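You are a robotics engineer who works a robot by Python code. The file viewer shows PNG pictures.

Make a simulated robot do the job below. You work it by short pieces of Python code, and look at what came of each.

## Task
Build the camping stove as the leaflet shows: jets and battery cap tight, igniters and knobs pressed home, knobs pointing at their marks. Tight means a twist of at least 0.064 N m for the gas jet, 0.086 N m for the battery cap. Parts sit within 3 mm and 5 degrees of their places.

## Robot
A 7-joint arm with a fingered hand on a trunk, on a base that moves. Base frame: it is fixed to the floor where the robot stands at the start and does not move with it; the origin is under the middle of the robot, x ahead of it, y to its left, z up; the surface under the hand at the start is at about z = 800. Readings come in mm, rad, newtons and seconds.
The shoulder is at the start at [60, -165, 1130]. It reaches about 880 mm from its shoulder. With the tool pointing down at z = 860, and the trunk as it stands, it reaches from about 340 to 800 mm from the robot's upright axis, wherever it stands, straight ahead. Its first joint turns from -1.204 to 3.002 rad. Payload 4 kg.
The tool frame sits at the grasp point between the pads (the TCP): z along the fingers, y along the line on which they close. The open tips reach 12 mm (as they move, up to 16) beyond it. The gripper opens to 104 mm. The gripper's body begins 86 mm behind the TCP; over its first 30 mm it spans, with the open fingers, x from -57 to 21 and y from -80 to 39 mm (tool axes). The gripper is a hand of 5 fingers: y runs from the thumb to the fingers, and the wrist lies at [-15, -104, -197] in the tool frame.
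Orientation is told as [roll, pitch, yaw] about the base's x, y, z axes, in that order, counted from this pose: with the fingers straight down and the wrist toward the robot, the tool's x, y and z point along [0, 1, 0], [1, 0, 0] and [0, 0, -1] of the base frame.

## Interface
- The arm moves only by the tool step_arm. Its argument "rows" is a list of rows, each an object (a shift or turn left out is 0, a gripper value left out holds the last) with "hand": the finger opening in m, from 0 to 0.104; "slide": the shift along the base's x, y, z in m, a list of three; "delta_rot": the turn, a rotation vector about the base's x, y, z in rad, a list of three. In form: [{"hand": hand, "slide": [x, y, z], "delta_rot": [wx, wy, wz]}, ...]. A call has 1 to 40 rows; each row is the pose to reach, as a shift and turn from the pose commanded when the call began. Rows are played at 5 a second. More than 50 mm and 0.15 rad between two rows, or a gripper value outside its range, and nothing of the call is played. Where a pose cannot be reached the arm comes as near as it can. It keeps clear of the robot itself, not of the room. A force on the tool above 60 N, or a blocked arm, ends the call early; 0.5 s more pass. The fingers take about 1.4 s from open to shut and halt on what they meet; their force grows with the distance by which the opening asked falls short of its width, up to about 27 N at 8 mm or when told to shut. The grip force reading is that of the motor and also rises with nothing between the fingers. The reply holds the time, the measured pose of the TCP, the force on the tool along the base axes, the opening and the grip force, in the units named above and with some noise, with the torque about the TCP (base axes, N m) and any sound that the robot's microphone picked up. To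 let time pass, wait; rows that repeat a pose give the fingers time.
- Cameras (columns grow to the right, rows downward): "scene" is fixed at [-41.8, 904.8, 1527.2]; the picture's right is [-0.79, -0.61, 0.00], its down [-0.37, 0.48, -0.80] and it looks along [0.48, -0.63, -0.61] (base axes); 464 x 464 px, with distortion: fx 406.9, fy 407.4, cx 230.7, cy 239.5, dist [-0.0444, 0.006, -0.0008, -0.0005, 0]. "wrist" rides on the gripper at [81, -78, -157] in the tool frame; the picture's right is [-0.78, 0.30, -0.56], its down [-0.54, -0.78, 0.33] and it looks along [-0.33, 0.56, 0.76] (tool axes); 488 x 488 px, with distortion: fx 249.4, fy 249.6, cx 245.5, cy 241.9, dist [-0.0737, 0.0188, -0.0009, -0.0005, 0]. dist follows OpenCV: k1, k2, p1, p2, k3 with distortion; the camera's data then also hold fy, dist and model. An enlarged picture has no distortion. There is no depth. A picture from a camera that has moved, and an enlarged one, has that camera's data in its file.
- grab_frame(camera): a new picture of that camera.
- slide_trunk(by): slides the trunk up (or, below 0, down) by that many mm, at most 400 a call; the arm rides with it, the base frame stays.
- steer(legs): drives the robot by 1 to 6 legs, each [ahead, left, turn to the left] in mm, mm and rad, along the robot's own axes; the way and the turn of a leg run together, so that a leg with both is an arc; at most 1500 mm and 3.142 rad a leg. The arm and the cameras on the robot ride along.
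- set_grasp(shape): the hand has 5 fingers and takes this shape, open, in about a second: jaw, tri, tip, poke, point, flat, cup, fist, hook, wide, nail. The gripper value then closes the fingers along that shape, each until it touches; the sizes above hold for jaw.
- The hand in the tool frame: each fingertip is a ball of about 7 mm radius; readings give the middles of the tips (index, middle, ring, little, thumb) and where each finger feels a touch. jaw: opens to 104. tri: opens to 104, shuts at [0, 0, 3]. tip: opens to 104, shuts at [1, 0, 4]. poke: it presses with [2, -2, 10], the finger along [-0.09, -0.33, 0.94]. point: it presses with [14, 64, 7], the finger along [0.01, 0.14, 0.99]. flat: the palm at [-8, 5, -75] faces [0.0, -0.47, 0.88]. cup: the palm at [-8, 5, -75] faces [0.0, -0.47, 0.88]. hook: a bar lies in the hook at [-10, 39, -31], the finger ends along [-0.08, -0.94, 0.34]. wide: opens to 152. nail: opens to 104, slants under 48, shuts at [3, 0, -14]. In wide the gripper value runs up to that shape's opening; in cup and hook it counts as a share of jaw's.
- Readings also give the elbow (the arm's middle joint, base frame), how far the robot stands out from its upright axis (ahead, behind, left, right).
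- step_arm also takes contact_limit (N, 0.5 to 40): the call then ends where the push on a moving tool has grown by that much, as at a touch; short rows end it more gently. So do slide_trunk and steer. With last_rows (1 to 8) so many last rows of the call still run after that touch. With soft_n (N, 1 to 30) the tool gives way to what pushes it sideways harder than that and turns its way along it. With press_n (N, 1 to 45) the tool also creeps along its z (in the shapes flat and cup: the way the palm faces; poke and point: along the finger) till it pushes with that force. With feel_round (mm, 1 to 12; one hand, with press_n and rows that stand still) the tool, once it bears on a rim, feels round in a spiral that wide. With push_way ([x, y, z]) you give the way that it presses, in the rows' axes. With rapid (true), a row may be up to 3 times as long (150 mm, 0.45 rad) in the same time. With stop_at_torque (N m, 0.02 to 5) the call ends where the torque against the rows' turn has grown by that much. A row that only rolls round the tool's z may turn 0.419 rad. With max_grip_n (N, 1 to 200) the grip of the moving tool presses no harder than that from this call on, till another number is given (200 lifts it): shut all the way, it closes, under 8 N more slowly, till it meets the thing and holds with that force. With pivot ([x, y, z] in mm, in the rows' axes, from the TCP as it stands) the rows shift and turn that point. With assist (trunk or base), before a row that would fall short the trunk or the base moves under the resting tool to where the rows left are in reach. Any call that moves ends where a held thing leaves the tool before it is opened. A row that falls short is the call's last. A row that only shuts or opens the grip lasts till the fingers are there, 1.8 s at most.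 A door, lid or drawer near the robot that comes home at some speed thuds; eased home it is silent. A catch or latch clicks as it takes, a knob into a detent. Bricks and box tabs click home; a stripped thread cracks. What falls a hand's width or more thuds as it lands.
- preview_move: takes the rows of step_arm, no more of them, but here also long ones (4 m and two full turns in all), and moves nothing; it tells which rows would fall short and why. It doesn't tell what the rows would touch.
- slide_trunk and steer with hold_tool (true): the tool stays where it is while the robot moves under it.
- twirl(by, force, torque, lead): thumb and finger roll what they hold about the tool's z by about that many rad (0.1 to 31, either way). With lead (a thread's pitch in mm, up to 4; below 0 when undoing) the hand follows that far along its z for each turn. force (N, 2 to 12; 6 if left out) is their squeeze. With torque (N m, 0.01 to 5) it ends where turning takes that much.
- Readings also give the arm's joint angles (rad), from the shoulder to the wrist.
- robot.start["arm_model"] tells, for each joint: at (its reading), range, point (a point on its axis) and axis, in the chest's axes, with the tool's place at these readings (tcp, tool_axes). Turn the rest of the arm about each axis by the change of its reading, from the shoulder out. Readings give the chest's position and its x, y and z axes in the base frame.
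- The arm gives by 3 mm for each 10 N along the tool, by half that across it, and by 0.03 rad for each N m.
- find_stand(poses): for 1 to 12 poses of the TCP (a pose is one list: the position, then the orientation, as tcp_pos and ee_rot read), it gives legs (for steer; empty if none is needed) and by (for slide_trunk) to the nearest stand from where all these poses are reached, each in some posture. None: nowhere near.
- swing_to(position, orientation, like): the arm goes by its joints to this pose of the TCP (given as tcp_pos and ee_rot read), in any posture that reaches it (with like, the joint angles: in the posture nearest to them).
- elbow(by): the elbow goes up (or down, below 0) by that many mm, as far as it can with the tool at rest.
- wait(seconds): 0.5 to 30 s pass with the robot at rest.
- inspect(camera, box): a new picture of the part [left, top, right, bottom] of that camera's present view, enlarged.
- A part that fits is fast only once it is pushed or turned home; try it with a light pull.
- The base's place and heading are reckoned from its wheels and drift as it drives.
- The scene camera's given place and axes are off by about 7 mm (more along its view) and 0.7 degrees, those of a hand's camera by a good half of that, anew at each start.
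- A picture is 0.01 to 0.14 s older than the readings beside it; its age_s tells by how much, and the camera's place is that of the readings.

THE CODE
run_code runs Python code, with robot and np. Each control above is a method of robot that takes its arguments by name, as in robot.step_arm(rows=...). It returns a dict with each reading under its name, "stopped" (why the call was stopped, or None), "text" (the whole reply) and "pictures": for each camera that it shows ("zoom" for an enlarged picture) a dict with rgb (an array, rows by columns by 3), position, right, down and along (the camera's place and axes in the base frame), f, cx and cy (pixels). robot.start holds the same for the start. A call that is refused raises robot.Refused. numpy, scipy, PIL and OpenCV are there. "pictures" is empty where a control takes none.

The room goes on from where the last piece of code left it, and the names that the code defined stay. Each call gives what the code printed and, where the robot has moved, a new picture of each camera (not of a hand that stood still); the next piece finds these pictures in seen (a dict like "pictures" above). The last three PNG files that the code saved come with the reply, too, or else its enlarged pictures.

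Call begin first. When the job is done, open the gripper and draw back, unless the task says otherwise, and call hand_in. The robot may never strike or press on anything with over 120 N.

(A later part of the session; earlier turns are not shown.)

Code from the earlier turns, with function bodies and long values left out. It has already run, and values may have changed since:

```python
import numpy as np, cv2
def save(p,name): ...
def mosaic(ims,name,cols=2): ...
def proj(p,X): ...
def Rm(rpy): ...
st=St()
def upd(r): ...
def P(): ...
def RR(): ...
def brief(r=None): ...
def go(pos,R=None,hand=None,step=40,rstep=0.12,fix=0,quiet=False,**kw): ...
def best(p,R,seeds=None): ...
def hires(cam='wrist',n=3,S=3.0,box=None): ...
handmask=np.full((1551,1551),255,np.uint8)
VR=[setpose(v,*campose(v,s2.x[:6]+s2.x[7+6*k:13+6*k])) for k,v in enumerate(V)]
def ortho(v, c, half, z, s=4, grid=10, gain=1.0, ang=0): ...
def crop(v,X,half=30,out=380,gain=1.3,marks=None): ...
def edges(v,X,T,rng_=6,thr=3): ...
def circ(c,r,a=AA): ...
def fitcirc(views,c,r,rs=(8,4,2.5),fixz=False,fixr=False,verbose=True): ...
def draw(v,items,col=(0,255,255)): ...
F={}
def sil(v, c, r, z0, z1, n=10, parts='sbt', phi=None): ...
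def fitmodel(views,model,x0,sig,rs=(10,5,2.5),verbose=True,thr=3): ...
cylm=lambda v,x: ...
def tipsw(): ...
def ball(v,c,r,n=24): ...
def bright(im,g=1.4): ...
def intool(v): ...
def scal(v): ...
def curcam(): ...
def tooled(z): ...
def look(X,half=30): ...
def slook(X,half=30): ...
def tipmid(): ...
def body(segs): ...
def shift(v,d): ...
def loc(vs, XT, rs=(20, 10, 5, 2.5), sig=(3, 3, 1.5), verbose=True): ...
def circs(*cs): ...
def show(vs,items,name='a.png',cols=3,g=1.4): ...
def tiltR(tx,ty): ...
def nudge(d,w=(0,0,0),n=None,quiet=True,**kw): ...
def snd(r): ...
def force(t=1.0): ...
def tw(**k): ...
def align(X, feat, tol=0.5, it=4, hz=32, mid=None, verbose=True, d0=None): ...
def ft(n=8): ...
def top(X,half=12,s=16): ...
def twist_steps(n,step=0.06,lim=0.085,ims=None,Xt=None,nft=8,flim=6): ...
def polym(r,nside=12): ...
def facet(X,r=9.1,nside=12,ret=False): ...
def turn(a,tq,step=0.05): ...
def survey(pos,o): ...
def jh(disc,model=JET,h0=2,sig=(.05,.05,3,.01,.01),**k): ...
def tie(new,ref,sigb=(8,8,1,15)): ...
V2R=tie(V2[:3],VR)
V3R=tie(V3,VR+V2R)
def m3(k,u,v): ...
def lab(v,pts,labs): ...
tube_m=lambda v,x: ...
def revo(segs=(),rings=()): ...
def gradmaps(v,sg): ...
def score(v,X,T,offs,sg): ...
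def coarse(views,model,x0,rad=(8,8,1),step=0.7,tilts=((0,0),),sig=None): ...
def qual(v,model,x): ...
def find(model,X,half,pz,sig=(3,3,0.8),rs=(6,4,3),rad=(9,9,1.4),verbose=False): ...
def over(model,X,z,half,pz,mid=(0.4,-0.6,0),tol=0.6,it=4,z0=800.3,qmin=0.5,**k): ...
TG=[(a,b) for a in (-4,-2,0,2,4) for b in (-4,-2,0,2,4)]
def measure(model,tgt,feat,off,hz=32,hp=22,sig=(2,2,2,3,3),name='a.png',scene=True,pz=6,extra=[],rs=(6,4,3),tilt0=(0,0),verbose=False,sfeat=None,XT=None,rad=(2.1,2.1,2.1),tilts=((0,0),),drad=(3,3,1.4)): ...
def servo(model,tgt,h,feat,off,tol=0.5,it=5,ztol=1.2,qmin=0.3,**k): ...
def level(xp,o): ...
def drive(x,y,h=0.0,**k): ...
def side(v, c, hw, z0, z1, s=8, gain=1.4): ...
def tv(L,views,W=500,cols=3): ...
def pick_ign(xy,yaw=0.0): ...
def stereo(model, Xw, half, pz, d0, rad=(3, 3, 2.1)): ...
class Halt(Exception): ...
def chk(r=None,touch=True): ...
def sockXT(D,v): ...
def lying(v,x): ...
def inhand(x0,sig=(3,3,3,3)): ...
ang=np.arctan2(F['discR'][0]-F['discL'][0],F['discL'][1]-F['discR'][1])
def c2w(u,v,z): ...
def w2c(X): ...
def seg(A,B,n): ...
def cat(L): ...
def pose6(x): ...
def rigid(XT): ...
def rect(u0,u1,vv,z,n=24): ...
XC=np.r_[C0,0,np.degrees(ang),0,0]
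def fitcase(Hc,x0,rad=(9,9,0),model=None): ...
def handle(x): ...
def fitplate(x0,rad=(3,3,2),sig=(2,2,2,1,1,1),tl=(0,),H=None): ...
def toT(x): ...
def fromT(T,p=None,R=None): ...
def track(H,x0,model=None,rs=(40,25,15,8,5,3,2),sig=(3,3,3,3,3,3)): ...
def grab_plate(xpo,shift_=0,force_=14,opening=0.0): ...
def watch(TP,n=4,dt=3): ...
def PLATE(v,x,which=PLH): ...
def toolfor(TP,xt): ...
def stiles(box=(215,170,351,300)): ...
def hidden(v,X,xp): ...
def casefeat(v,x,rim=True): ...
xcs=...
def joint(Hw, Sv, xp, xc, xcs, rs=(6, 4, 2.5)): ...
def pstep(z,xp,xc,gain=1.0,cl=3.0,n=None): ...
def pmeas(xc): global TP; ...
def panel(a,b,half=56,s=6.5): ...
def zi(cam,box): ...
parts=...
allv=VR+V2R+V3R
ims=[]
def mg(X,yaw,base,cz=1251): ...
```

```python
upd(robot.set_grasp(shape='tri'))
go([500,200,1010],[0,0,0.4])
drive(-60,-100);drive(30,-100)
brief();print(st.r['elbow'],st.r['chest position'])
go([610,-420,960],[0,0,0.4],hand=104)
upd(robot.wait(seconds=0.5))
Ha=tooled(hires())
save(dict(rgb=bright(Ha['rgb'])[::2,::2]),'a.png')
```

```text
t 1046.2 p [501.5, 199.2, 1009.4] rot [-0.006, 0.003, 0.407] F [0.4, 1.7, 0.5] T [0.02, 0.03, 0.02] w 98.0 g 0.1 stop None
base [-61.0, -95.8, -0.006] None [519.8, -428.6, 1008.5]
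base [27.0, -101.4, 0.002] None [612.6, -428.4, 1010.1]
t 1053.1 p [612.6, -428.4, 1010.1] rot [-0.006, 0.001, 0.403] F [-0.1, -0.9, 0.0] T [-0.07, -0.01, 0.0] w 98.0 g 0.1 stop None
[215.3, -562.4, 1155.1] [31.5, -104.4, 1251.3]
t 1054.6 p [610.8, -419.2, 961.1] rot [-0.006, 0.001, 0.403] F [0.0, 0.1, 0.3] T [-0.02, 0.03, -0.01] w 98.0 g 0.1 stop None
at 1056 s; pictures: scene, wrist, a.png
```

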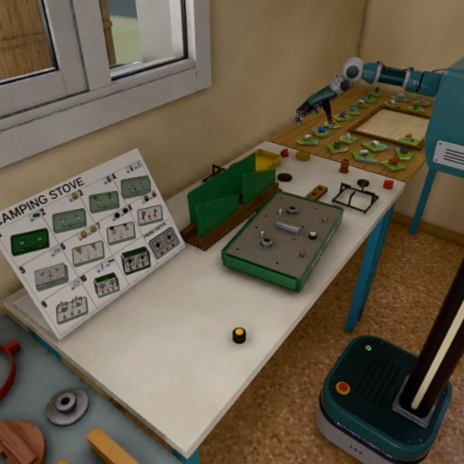

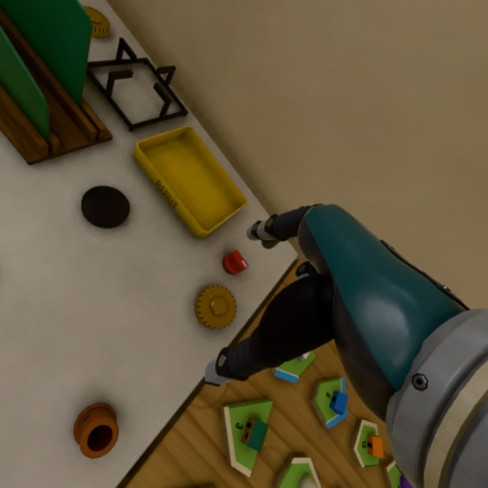

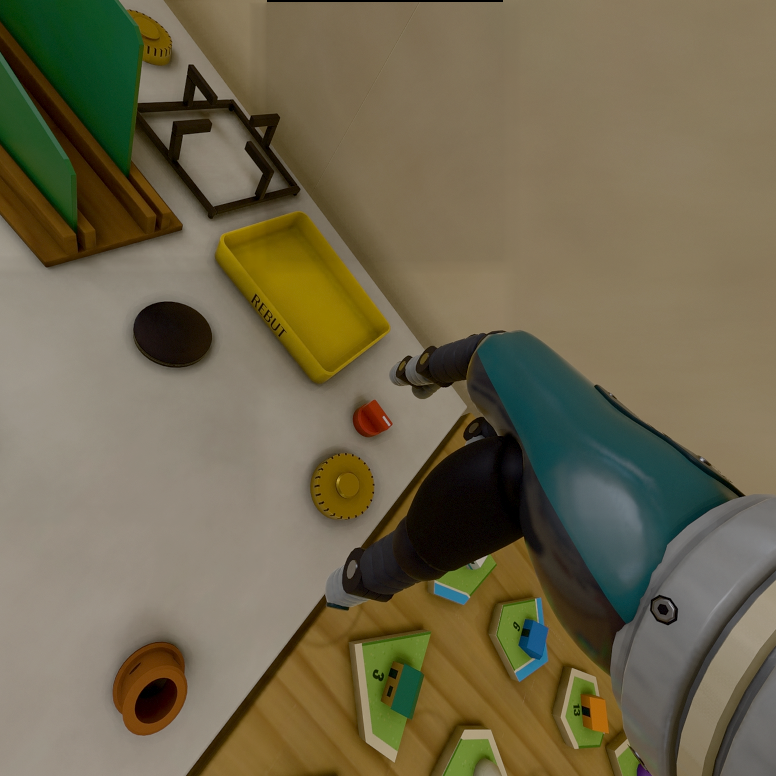

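```python
XH=np.array([649,-460,808.])
va=look(XH,40)
go([655,-450,890],[0,0,-0.1],hand=104);upd(robot.wait(seconds=0.5))
vb=look(XH,40);vbk=look([717,-433,812],30)
go([560,-330,880],[0,0,-0.1]);upd(robot.wait(seconds=0.5))
print(proj(curcam(),XH),proj(curcam(),[616,-268,805]))
vc=look(XH,40)
show([va,vb,vc,vbk],[],'a.png',2)
```

```text
t 1059.5 p [653.5, -452.0, 890.7] rot [0.005, -0.002, -0.107] F [0.2, 0.2, 0.0] T [-0.01, -0.01, 0.03] w 98.0 g 0.0 stop None
t 1061.5 p [563.0, -331.7, 878.0] rot [0.0, 0.0, -0.098] F [0.2, -0.1, -0.3] T [0.04, -0.02, 0.01] w 98.0 g 0.0 stop None
[305.92 279.06] [166.82 233.88]
at 1062 s; pictures: scene, wrist, a.png
```

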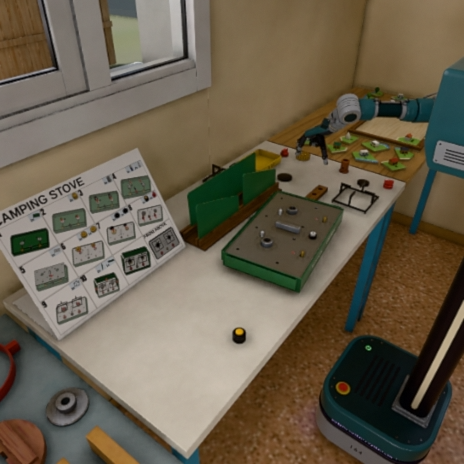

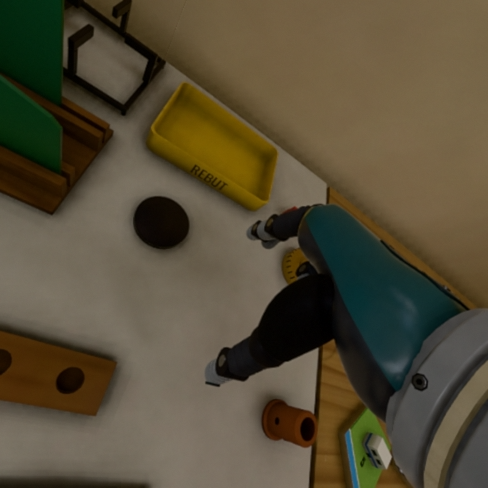

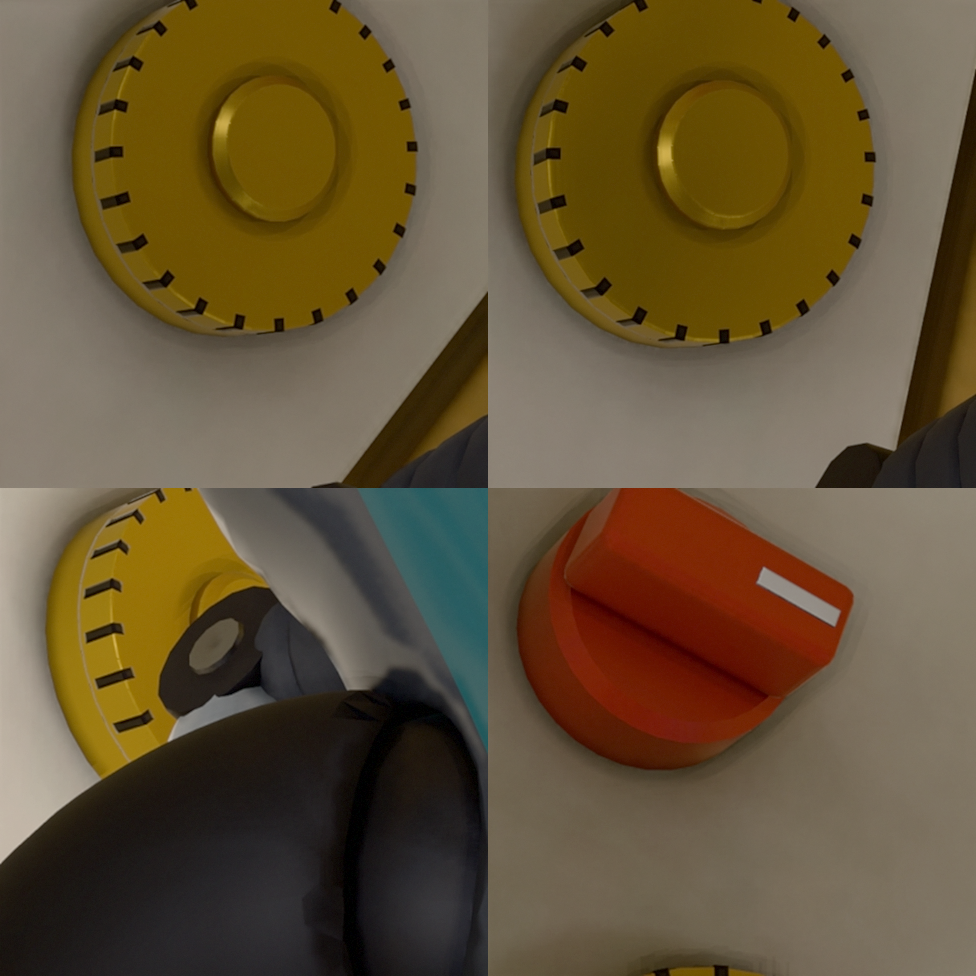

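```python
go([600,-400,900],[0,0,-0.1]);go([640,-470,880],[0,0,-0.1]);upd(robot.wait(seconds=0.5))
XH=np.array([660,-452,808.])
vd=look(XH,42)
ve=crop(allv[14],[649,-460,808],42,out=488,gain=1)
def headm(r,h,rb,hb): return revo(segs=[(r,0.5,h-1,'sb')],rings=[(r-0.5,h),(rb,h+hb)])
vs=[va,vb,vd,ve]
xs=[coarse([v],headm(27.5,13,10,4),[x0[0],x0[1],800],(14,14,0),step=1.0) for v,x0 in zip(vs,[XH,XH,XH,(649,-460)])]
print(xs)
mosaic([draw(dict(v,rgb=bright(v['rgb'])),[headm(27.5,13,10,4)(v,x)[0]]) for v,x in zip(vs,xs)],'a.png',2)
```

```text
t 1065.2 p [597.6, -402.4, 899.4] rot [-0.001, 0.001, -0.099] F [-0.3, -0.2, 0.4] T [-0.04, 0.02, -0.02] w 98.0 g 0.0 stop None
t 1066.3 p [639.6, -468.0, 879.9] rot [-0.002, 0.001, -0.097] F [-0.2, -0.7, 0.3] T [0.02, 0.0, 0.02] w 98.0 g 0.1 stop None
[array([ 660., -450.,  800.]), array([ 658., -448.,  800.]), array([ 658., -448.,  800.]), array([ 647., -460.,  800.])]
at 1067 s; pictures: scene, wrist, a.png
```

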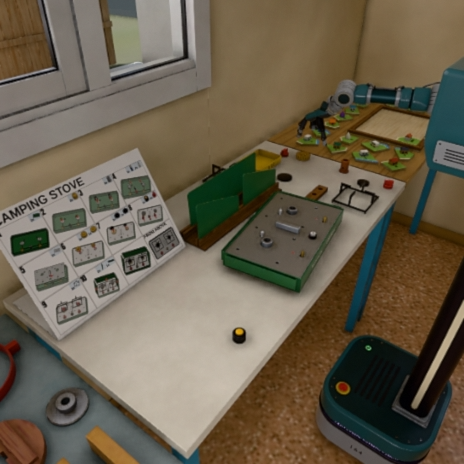

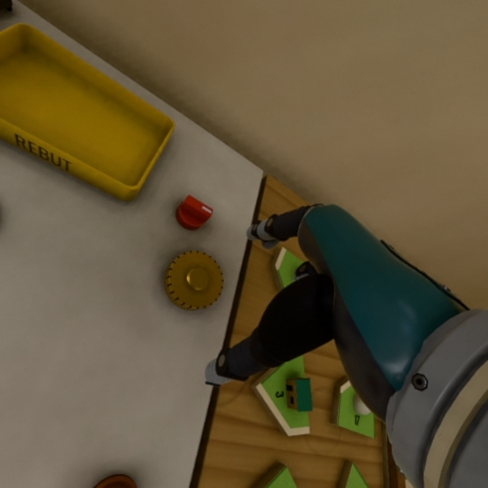

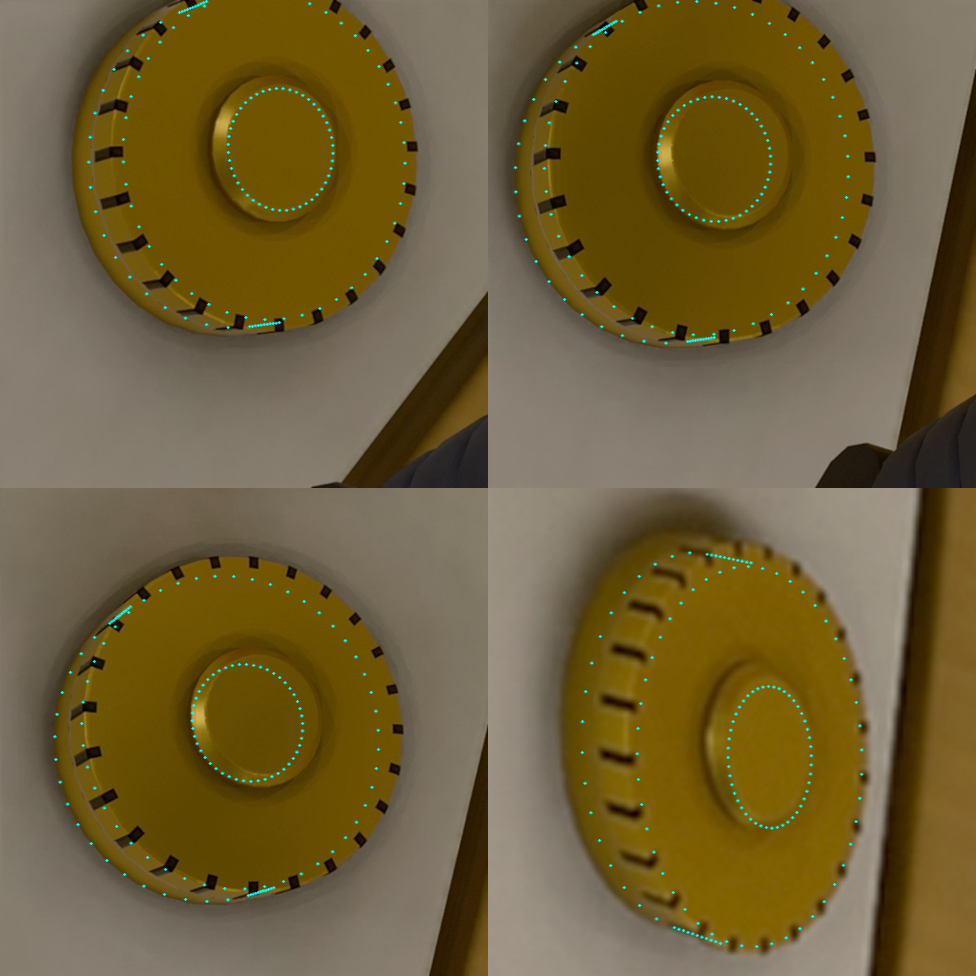

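```python
def jointfit(vs,mk,p0,xs,sp,rs=(12,8,5,3),z=800.3):
    n=len(p0);idx={id(v):i for i,v in enumerate(vs)}
    def m(v,x):
        i=idx[id(v)];return mk(*x[:n])(v,np.r_[x[n+2*i:n+2*i+2],z])
    x=fitmodel(vs,m,np.r_[p0,np.ravel([a[:2] for a in xs])],np.r_[sp,[3]*(2*len(vs))],rs=rs)
    mosaic([draw(dict(v,rgb=bright(v['rgb'])),[m(v,x)[0]]) for v in vs],'a.png',2)
    return x
def headm(r,h,rb,hb): return revo(segs=[(r,1,h-1,'sb'),(r-0.5,h-2,h,'T')],rings=[(rb,h+hb)])
xs=[coarse([v],headm(29,14,10,3),[x0[0],x0[1],800],(6,6,0),step=0.7) for v,x0 in zip(vs,xs)]
x=jointfit(vs,headm,[29,14,10,3],xs,[2,3,2,2])
```

```text
[  28.69   15.13   10.15    5.81  658.29 -448.66  658.69 -448.7   658.78 -448.49  647.66 -454.87] n 360 med 0.41
at 1067 s; pictures: a.png
```

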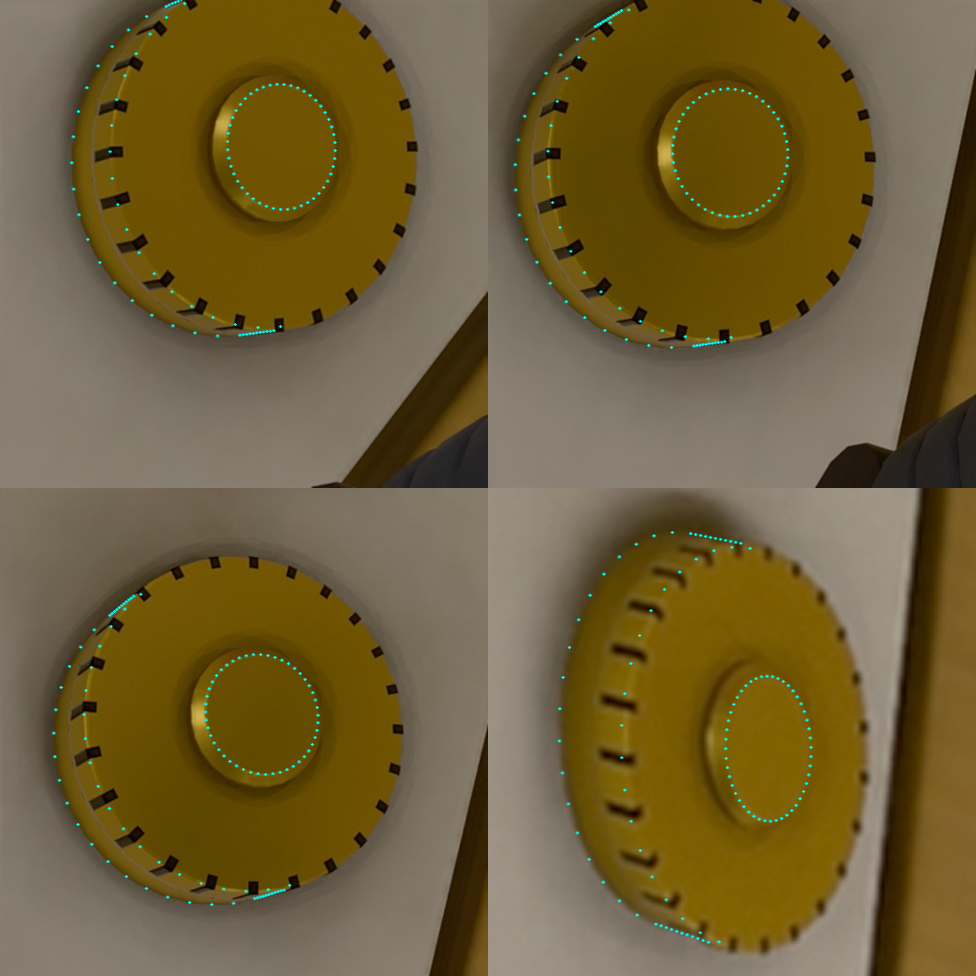

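```python
def headm(r,h,rb,hb,zb=1.5): return revo(segs=[(r,zb,h-1,'sb'),(r-0.3,h-2,h,'tT')],rings=[(rb,h+hb)])
xs=[np.r_[x[4+2*i:6+2*i],800] for i in range(4)]
x=jointfit(vs,headm,[28.4,16,10.15,4.5,1.5],xs,[2,3,2,2,1],rs=(10,6,4,3))
```

```text
[  28.85   17.33   10.13    3.71    1.53  658.27 -448.64  658.66 -448.72  658.76 -448.47  647.6  -454.65] n 426 med 0.54
at 1067 s; pictures: a.png
```

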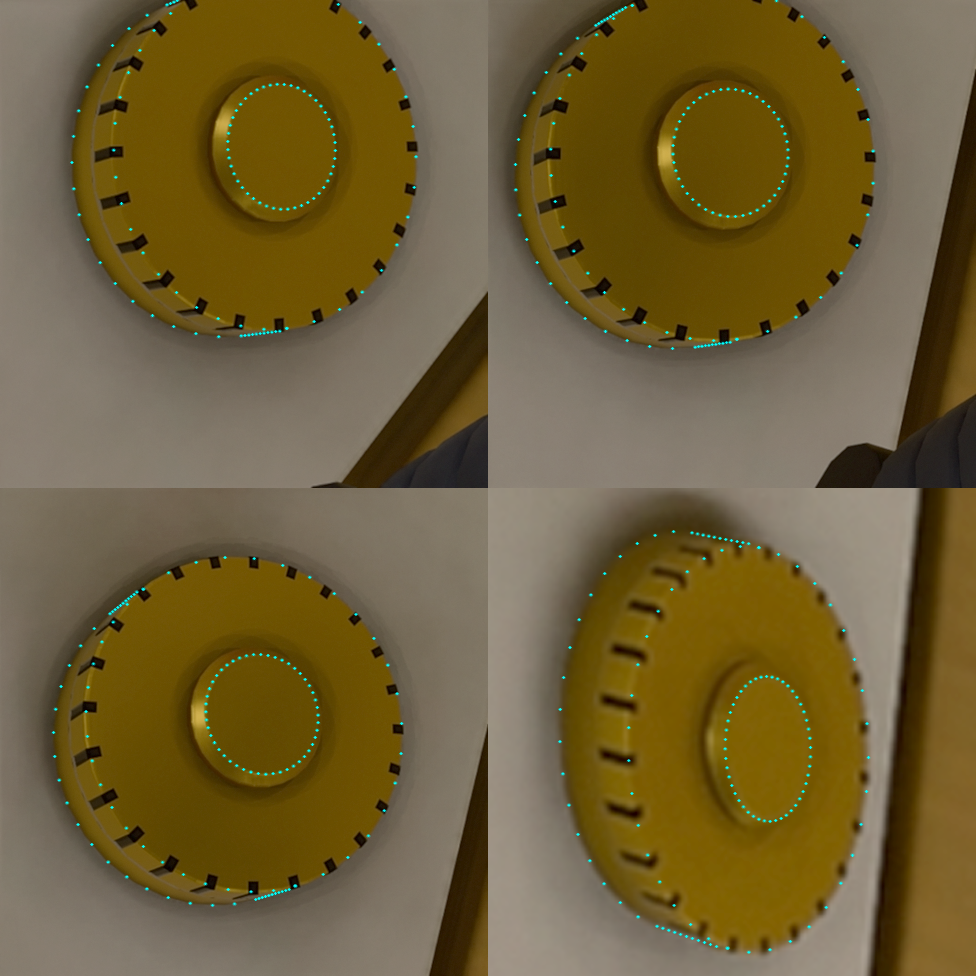

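```python
def headm2(r,rt,h,rb,hb,zb=1.5): return revo(segs=[(r,zb,8,'sb'),(rt,h-2,h,'tT')],rings=[(rb,h+hb)])
xs=[np.r_[x[5+2*i:7+2*i],800] for i in range(4)]
x=jointfit(vs,headm2,[28.7,28,17,10.15,3.8,1.5],xs,[2,2,3,2,2,1],rs=(8,5,4,3))
LHp=x[:6].copy();LH=headm2(*LHp)
XH=np.r_[x[8:10],800.3]
robot.step_arm(rows=[{'hand':0.076}],max_grip_n=12)
go(XH+[0,0,45],[0,0,-0.1],hand=76)
XH=over(LH,XH,32,38,10,mid=(0,0,0));print(st.r['fingertips'],st.r['width'])
save({'rgb':find.im},'b.png')
```

```text
[  28.57   28.76   17.45   10.14    4.      1.37  658.03 -448.53  658.49 -448.56  658.58 -448.3   647.53 -454.28] n 434 med 0.44
t 1071.0 p [657.2, -447.6, 843.9] rot [-0.005, 0.001, -0.098] F [-0.5, -0.3, -0.7] T [-0.03, -0.01, -0.04] w 73.2 g 0.0 stop None
  part [ 658.43 -448.49  799.06] q 0.89 e [  1.23  -0.59 -12.74]
  part [ 657.89 -447.24  799.07] q 0.90 e [-0.61 -0.24 -0.93]
  part [ 658.8  -448.79  798.19] q 0.90 e [-0.5  -0.79 -0.91]
  part [ 656.97 -449.99  798.57] q 0.85 e [-0.43  0.11 -0.33]
[[9.2, 44.6, 3.1], [-8.7, 45.8, 4.4], [-25.0, -6.7, -56.0], [-36.9, -8.8, -62.4], [0.2, -44.5, 3.0]] 73.2
at 1075 s; pictures: scene, wrist, a.png, b.png
```

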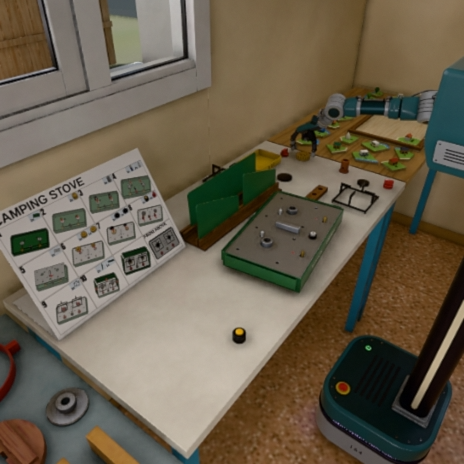

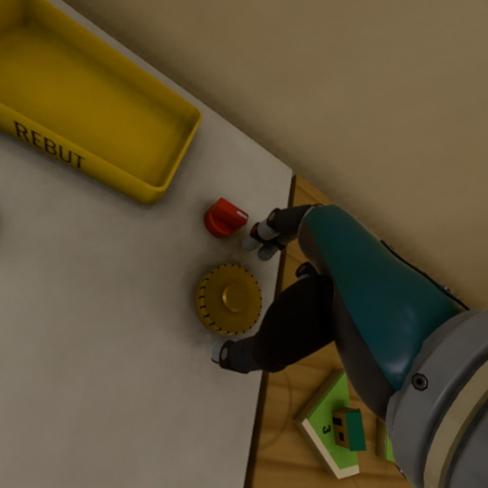

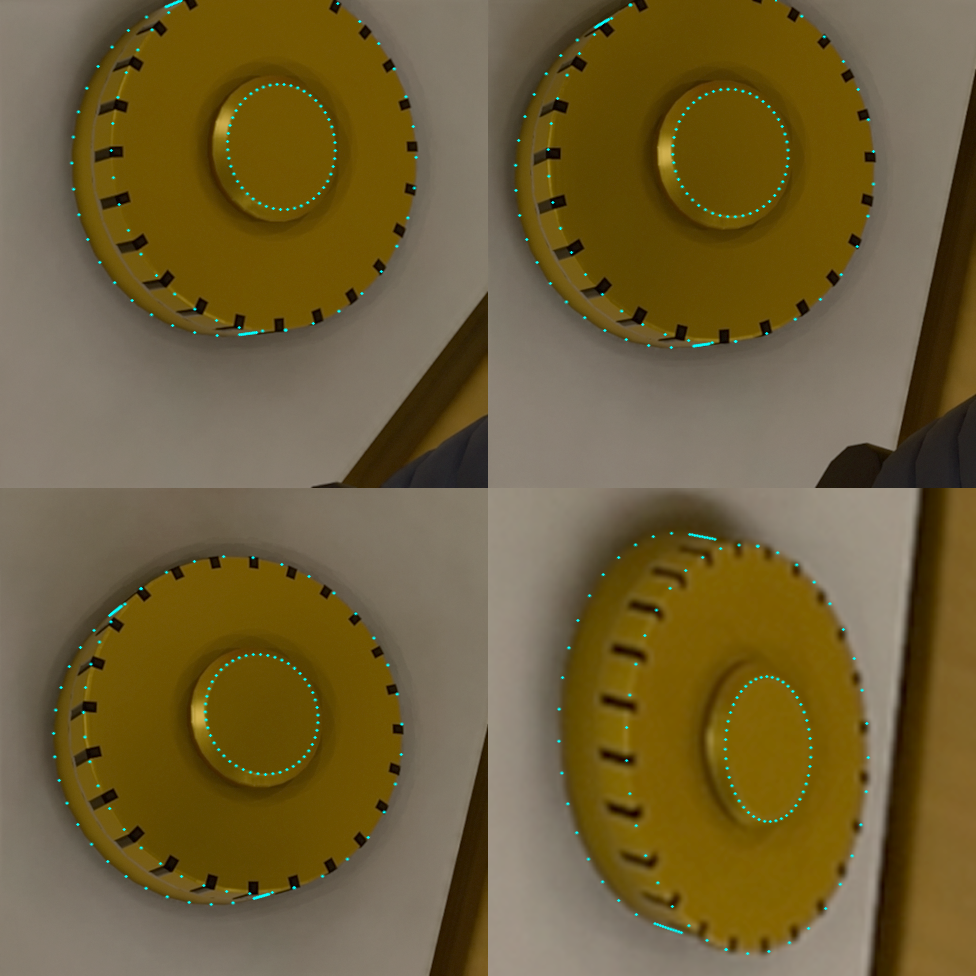

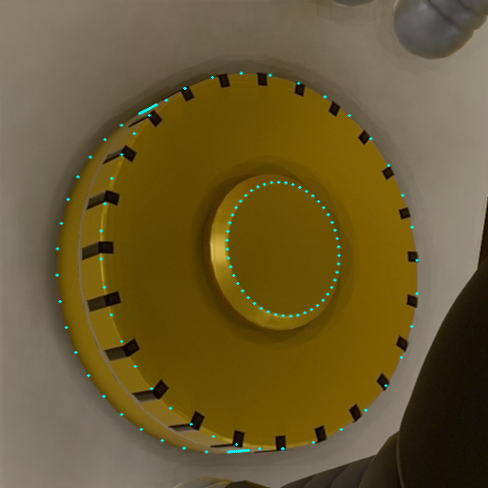

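```python
nudge([0,0,-12])
r=nudge([0,0,-11],n=8,contact_limit=2.5,quiet=False)
nudge([0,0,2.5+ (0 if r['stopped'] else 0)],quiet=False)
def close(n=12,w=0.0):
    r=upd(robot.step_arm(rows=[{'hand':w}]*3,max_grip_n=n));snd(r);brief();print('  ',r.get('touch'),r['fingertips']);return r
close(12);chk()
nudge([0,0,10],quiet=False);chk();print(force(),st.r['touch'])
save(dict(rgb=bright(look(P()+[0,0,-5],50)['rgb'])),'a.png')
```

```text
t 1077.9 p [659.6, -447.4, 812.5] rot [-0.003, -0.003, -0.1] F [0.3, 0.6, 1.6] T [-0.02, -0.06, -0.02] w 74.9 g 0.0 stop stopped in row 8: the force on the tool changed by as much as was asked; the commanded pose now lies on the row's line, as far along as the tool got
t 1078.4 p [659.3, -448.3, 812.4] rot [-0.003, -0.002, -0.097] F [0.1, -0.2, 0.0] T [-0.01, 0.03, -0.01] w 74.9 g 0.0 stop None
t 1080.3 p [659.6, -448.4, 812.9] rot [-0.003, 0.0, -0.1] F [0.6, 0.1, 0.5] T [-0.01, -0.03, 0.0] w 49.4 g 12.0 stop None
   [[6.4, 26.4, 4.1], [-7.1, 27.5, 4.2], None, None, [-1.2, -28.9, 3.1]] [[8.7, 31.6, 3.7], [-9.3, 33.1, 4.1], [-24.9, -6.6, -61.8], [-36.4, -7.7, -67.1], [0.9, -34.1, 3.4]]
t 1081.3 p [658.6, -447.7, 821.4] rot [-0.003, 0.0, -0.1] F [0.1, 0.1, -0.7] T [-0.03, 0.01, -0.03] w 49.3 g 12.0 stop None
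[-0.02 -0.07 -0.98] [[7.2, 26.9, 3.7], [-6.9, 27.9, 3.9], None, None, [-0.8, -29.1, 3.6]]
at 1082 s; pictures: scene, wrist, a.png
```

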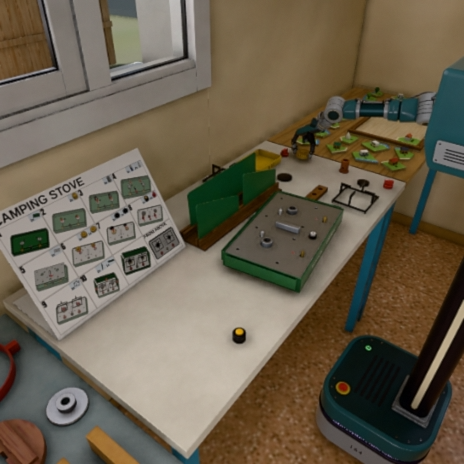

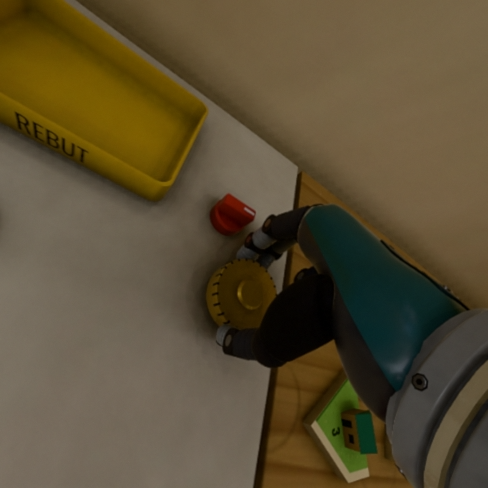

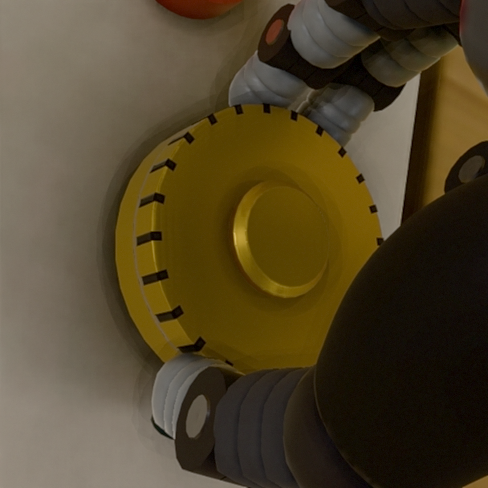

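```python
nudge([0,0,40]);chk()
go([600,-380,970],[0,0,0.1],step=25);chk()
go([520,-250,970],[0,0,0.6],step=25);chk()
drive(-60,200);chk()
print(st.r['touch'],force())
go([425,153,925],[0,0,0.8],step=25);chk()
upd(robot.wait(seconds=0.5))
Hc=tooled(hires())
save(dict(rgb=bright(Hc['rgb'])[::2,::2]),'a.png')
```

```text
t 1085.6 p [600.6, -378.6, 965.3] rot [0.002, -0.002, 0.096] F [-0.5, -0.5, -1.1] T [0.02, -0.02, 0.0] w 49.4 g 11.7 stop None
    ['touch: [[6.7, 27.0, 3.5], [-8.3, 28.0, 4.0], -, -, [-0.6, -28.3, 3.1]]']
t 1087.4 p [518.6, -252.0, 973.0] rot [0.002, -0.005, 0.605] F [0.0, -0.4, -1.7] T [-0.02, 0.0, 0.03] w 49.4 g 12.2 stop None
    ['touch: [[7.1, 27.1, 3.5], [-8.0, 27.9, 4.1], -, -, [-0.8, -29.1, 2.4]]']
base [-55.7, 199.4, 0.011] None [435.3, 52.5, 972.9]
[[6.7, 26.9, 4.0], [-7.7, 28.4, 3.6], None, None, [-0.5, -29.0, 3.3]] [ 0.08 -0.07 -1.07]
t 1092.9 p [424.0, 152.2, 927.7] rot [0.002, 0.001, 0.795] F [0.7, 0.5, -1.6] T [0.0, -0.01, 0.01] w 49.8 g 12.3 stop None
    ['touch: [[6.0, 27.2, 3.9], [-8.4, 28.0, 4.4], -, -, [0.3, -28.7, 2.9]]']
at 1093 s; pictures: scene, wrist, a.png
```

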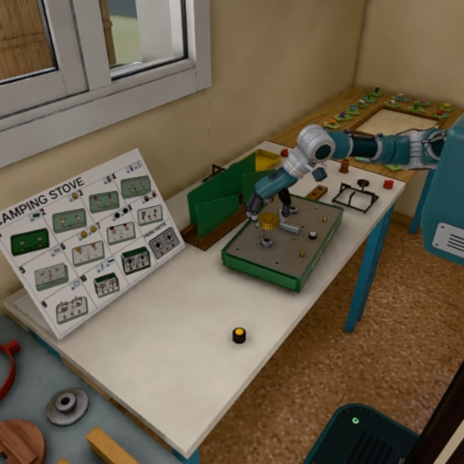

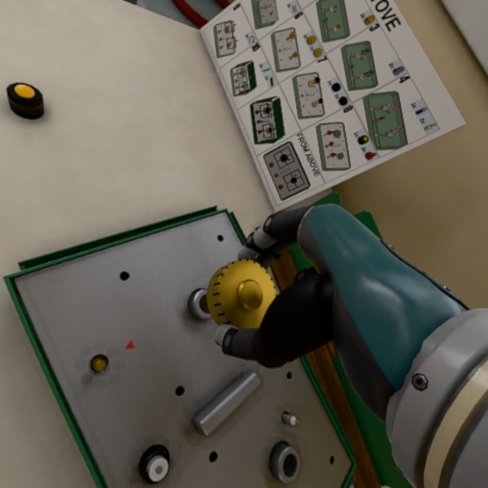

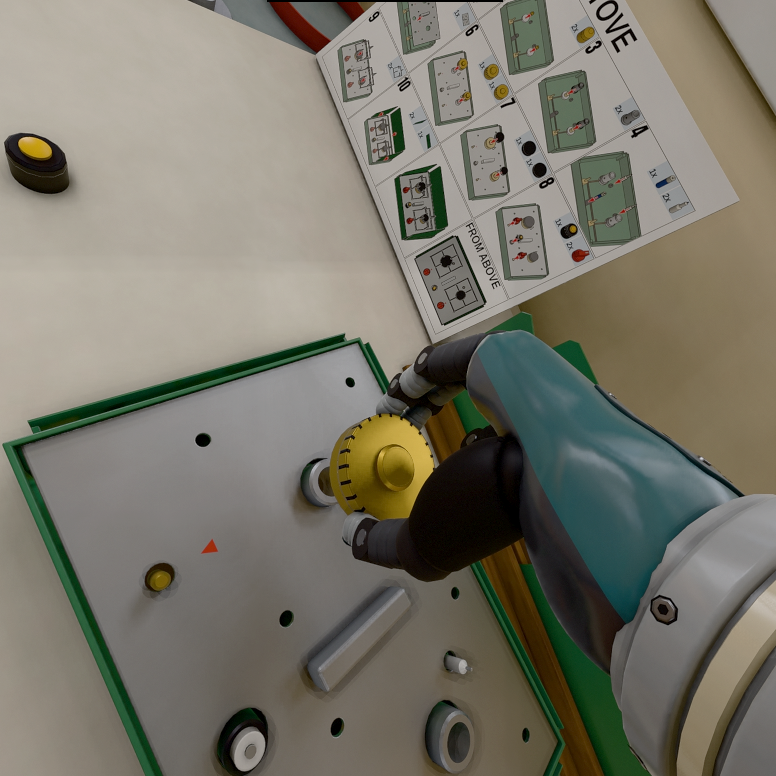

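```python
go([455,150,915],[0,0,0.8],step=25);chk();upd(robot.wait(seconds=0.5))
Hc=tooled(hires())
print(XC,xcs if np.ndim(xcs)<2 else '')
holes=[c2w(u+1.0,v+0.6,849) for u in (-57,57) for v in (147,33,-33,-147)]
HX=cat([circ(h,4.5) for h in holes])
mosaic([ortho(Hc,c2w(-20,40,0),(140,170),849,s=3,grid=20,gain=1.3,ang=ang)],'a.png',1)
```

```text
t 1094.3 p [456.4, 150.7, 913.5] rot [-0.006, 0.002, 0.806] F [-0.2, -0.1, -2.2] T [-0.02, 0.0, 0.02] w 49.8 g 12.0 stop None
    ['touch: [[6.0, 26.6, 4.0], [-6.7, 27.8, 4.5], -, -, [0.2, -29.3, 2.0]]']
[433.33  64.85   0.     8.71   0.     0.  ] [434.01  65.01   0.47   8.79  -0.01  -0.  ]
at 1095 s; pictures: scene, wrist, a.png
```

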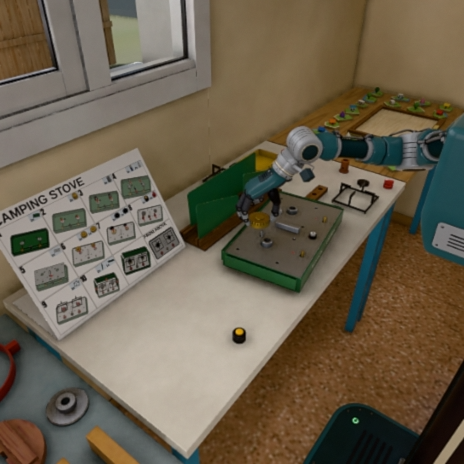

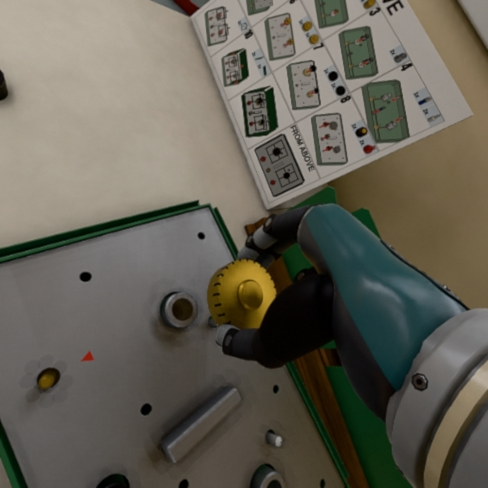

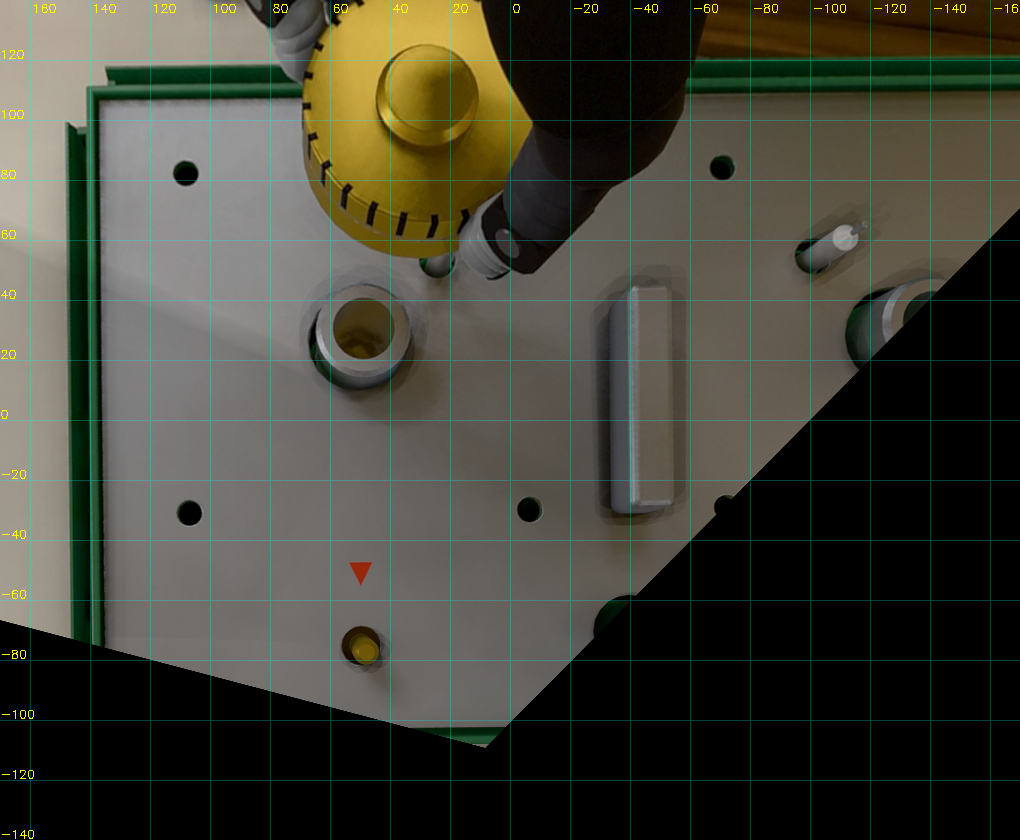

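```python
def platem(hs,rh=4.1,stems=()):
    return rigid(cat([circ([u,v,0],rh) for u,v in hs]+[circ([u,v,0],6.4) for u,v in stems]))
PLa=platem([(57,147),(-57,147),(-57,33),(57,-33)])
x0=np.r_[c2w(1,.6,849)+[5,0,0],8.6,0,0]
xpl=coarse([Hc],PLa,x0,(8,8,0),step=0.7,tilts=[(a,) for a in (-1,-.5,0,.5,1)]);xpl=fitmodel([Hc],PLa,xpl,[2,2,2,1,.2,.2],rs=(6,4,2.5))
def pl2w(xpl,u,v,z): return xpl[:3]+pose6(xpl)@np.array([u,v,z],float)
def w2pl(xpl,X): return pose6(xpl).T@(np.array(X[:3])-xpl[:3])
vt=look(pl2w(xpl,-1,89.4,13),24)
TT=revo(rings=[(9.6,0),(14.2,0)])
xt=coarse([vt],TT,pl2w(xpl,-1,89.4,13.3),(3,3,0),step=0.5);xt=fitmodel([vt],TT,xt,[2,2,.01],rs=(8,5,3));print('tube in plate frame',w2pl(xpl,xt))
for r_ in (9.6,14.2): print(fitcirc([vt],xt,r_,fixz=True,rs=(8,4)))
vh=look(P()+[0,0,-3],38)
xh=coarse([vh],LH,np.r_[P()+[0,0,-13],0,0],(3,3,2),tilts=TG);xh=fitmodel([vh],LH,xh,[2,2,2,3,3],rs=(8,5,3));print(RR().T@(xh[:3]-P()),qual(vh,LH,xh))
mosaic([draw(dict(vt,rgb=bright(vt['rgb'])),[TT(vt,xt)[0]]),draw(dict(vh,rgb=bright(vh['rgb'])),[LH(vh,xh)[0]])],'a.png',2)
```

```text
[440.91  66.89 847.7    9.34   0.03   0.17] n 192 med 0.24
[425.8  154.22 861.1 ] n 61 med 1.18
tube in plate frame [-0.76 88.63 13.3 ]
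[425.74 154.35 861.1    9.75] n 50 med 0.16
[425.74 154.35 861.1    9.75]
[426.01 153.79 861.1   13.97] n 35 med 1.02
[426.01 153.79 861.1   13.97]
[457.17 149.07 899.82   2.67  -2.03] n 96 med 0.54
[-1.48 -0.18 13.69] 0.671875
at 1095 s; pictures: a.png
```

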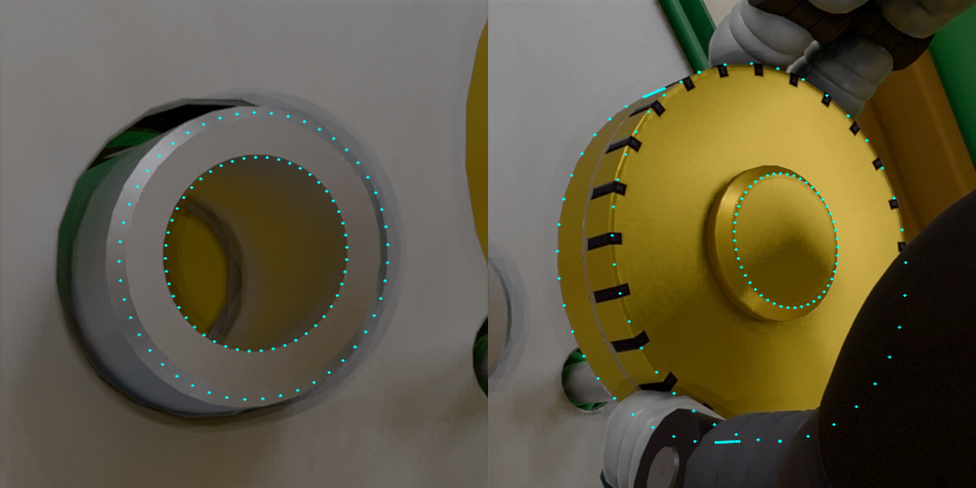

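```python
ALLH=[(u,v) for u in (-57,57) for v in (147,33,-33,-147)]
PLall=platem(ALLH)
s1=slook(c2w(0,95,849),95);s2=slook(c2w(0,-90,849),95)
x0=np.r_[c2w(1,.6,849),8.62,0,0]
XPs=coarse([s1,s2],PLall,x0,(3,3,0),step=0.5);XPs=fitmodel([s1,s2],PLall,XPs,[2,2,.01,1,.01,.01],rs=(5,3,2.5))
print(x0)
def toplate(v,xpl):
    R=pose6(xpl);w=dict(v);w['position']=R.T@(v['position']-xpl[:3])+[0,0,849]
    for k in ('right','down','along'): w[k]=R.T@v[k]
    return w
show([s1,s2],lambda v:[PLall(v,XPs)[0]],'a.png',2)
```

```text
[434.95  65.54 849.     8.65   0.03   0.  ] n 346 med 0.26
[434.23  65.6  849.     8.62   0.     0.  ]
at 1095 s; pictures: a.png
```

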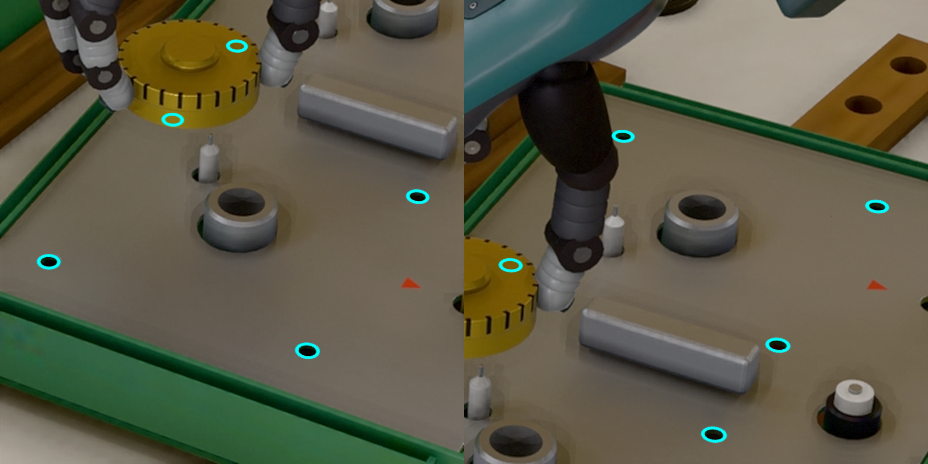

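```python
st.xpl=xpl.copy()
def handfree(X):
    c=curcam()
    if np.dot(np.array(X)-c['position'],c['along'])<30: return False
    u=proj(c,X)
    if not (12<u[0]<476 and 12<u[1]<476): return False
    k=dict(c,f=249.4*3,cx=1551/2,cy=1551/2,dist=None,fy=249.4*3);u=proj(k,X)
    if not (20<u[0]<1530 and 20<u[1]<1530): return False
    return handmask[int(u[1])-15:int(u[1])+15,int(u[0])-15:int(u[0])+15].min()>0
def plfit(hs=None,rad=(3,3,0),verbose=False,half=13):
    x0=st.xpl.copy();x0[4:]=0
    hs=[h for h in (hs or ALLH) if handfree(pl2w(x0,*h,0))]
    vs=[]
    for h in hs:
        v=look(pl2w(x0,*h,0),half+max(rad)-3);v['h']=h;vs.append(v)
    M={h:platem([h]) for h in hs};m=lambda v,x:M[v['h']](v,x)
    x=coarse(vs,m,x0,rad,step=0.6,tilts=[(a,) for a in ((-.4,0,.4) if max(rad)<5 else (-1.2,-.8,-.4,0,.4,.8,1.2))])
    x=fitmodel(vs,m,x,[2,2,1.5,1,.15,.15],rs=(20,10,5),verbose=verbose)
    q=[qual(v,m,x) for v in vs];res=[]
    for v in vs:
        ok,e,n=edges(v,*m(v,x),10,2);res.append(np.median(np.abs(((proj(v,m(v,x)[0])-e)*n).sum(1)))*np.dot(x[:3]-v['position'],v['along'])/v['f'])
    plfit.info=dict(zip(hs,np.round(res,2)));plfit.vs=vs;plfit.m=m
    if np.sum(np.array(res)<0.3)<2: print(plfit.info);show(vs,lambda v:[m(v,x)[0]],'a.png',3);raise RuntimeError('plate fit poor')
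    st.xpl=x;return x
def o2p(X): return w2pl(st.xpl,X)+[0,0,849]
def p2o(X): return pl2w(st.xpl,X[0],X[1],X[2]-849)
def sp_(X,half): return toplate(slook(pl2w(XPs,X[0],X[1],X[2]-849),half),XPs)
def wp_(X,half): return toplate(look(p2o(X),half),st.xpl)
def pm(model,off,hp,pz,tilt0=(0,0),hs=None,scene=True,rad=(2.1,2.1,2.1),tilts=((0,0),),sig=(2,2,2,3,3),prad=(3,3,0),name='a.png',rs=(6,4,3),extra=[]):
    upd(robot.wait(seconds=0.5));plfit(hs,prad)
    b=o2p(P()+RR()@np.array(off));vs=[wp_(b+[0,0,pz],hp)]+([sp_(b+[0,0,pz-3],hp+8)] if scene else [])
    x=coarse(vs,model,np.r_[b,tilt0],rad,tilts=tilts);x=fitmodel(vs,model,x,sig,rs=rs,verbose=False)
    o=RR().T@(p2o(x)-P());pm.q=[round(qual(v,model,x),2) for v in vs];pm.vs=vs
    print('  part',x,'in tool',o,'F',st.r['mean force'],'q',np.array(pm.q),'holes',np.array(list(plfit.info.values())))
    show(vs,lambda v:extra+[model(v,x)[0]],name,2)
    return x,o
def pnudge(e,**k): return nudge(pose6(st.xpl)@np.array(e,float),**k)
def pservo(model,tgt,off,hp,pz,tol=0.5,ztol=1.2,it=5,qmin=0.3,**k):
    for i in range(it):
        x,off=pm(model,off,hp,pz,**k);k['tilt0']=x[3:];e=np.array(tgt)-x[:3]
        if min(pm.q)<qmin: raise RuntimeError('poor fit')
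        if np.linalg.norm(e[:2])<tol and abs(e[2])<ztol: break
        if i<it-1: pnudge(e*[0.85,0.85,1] if np.linalg.norm(e[:2])<2 else e);chk()
    return x,off
# tube tops from both cameras
TT=revo(rings=[(9.7,0)],segs=[(14.76,-11,-1.5,'s')])
plfit(verbose=True);print(plfit.info)
vs=[wp_([-1,89.4,860],22),sp_([-1,89.4,858],25)]
tubeL=fitmodel(vs,TT,[-1,89,862.3],[2,2,2],rs=(8,5,3))
v3=sp_([-1,-90.6,858],25);tubeR=fitmodel([v3],TT,[-1,-90.6,tubeL[2]],[2,2,.01],rs=(8,5,3))
show(vs+[v3],lambda v:[TT(v,tubeL)[0],TT(v,tubeR)[0]],'b.png')
xh,oh=pm(LH,[-.5,-.5,13],38,10,tilts=TG)
```

```text
[441.06  66.73 847.23   9.36   0.01  -0.17] n 176 med 1.06
{(-57, 147): np.float64(0.08), (-57, 33): np.float64(0.14), (57, 147): np.float64(0.13), (57, -33): np.float64(0.08)}
[ -0.67  88.86 862.32] n 131 med 1.29
[ -0.78 -90.68 862.32] n 68 med 0.21
  part [ 30.69  78.55 899.53   1.38  -2.08] in tool [-2.38  0.84 15.73] F [0.02, -0.05, -0.9] q [0.6  0.41] holes [0.08 0.14 0.14 0.06]
at 1095 s; pictures: scene, wrist, b.png, a.png
```

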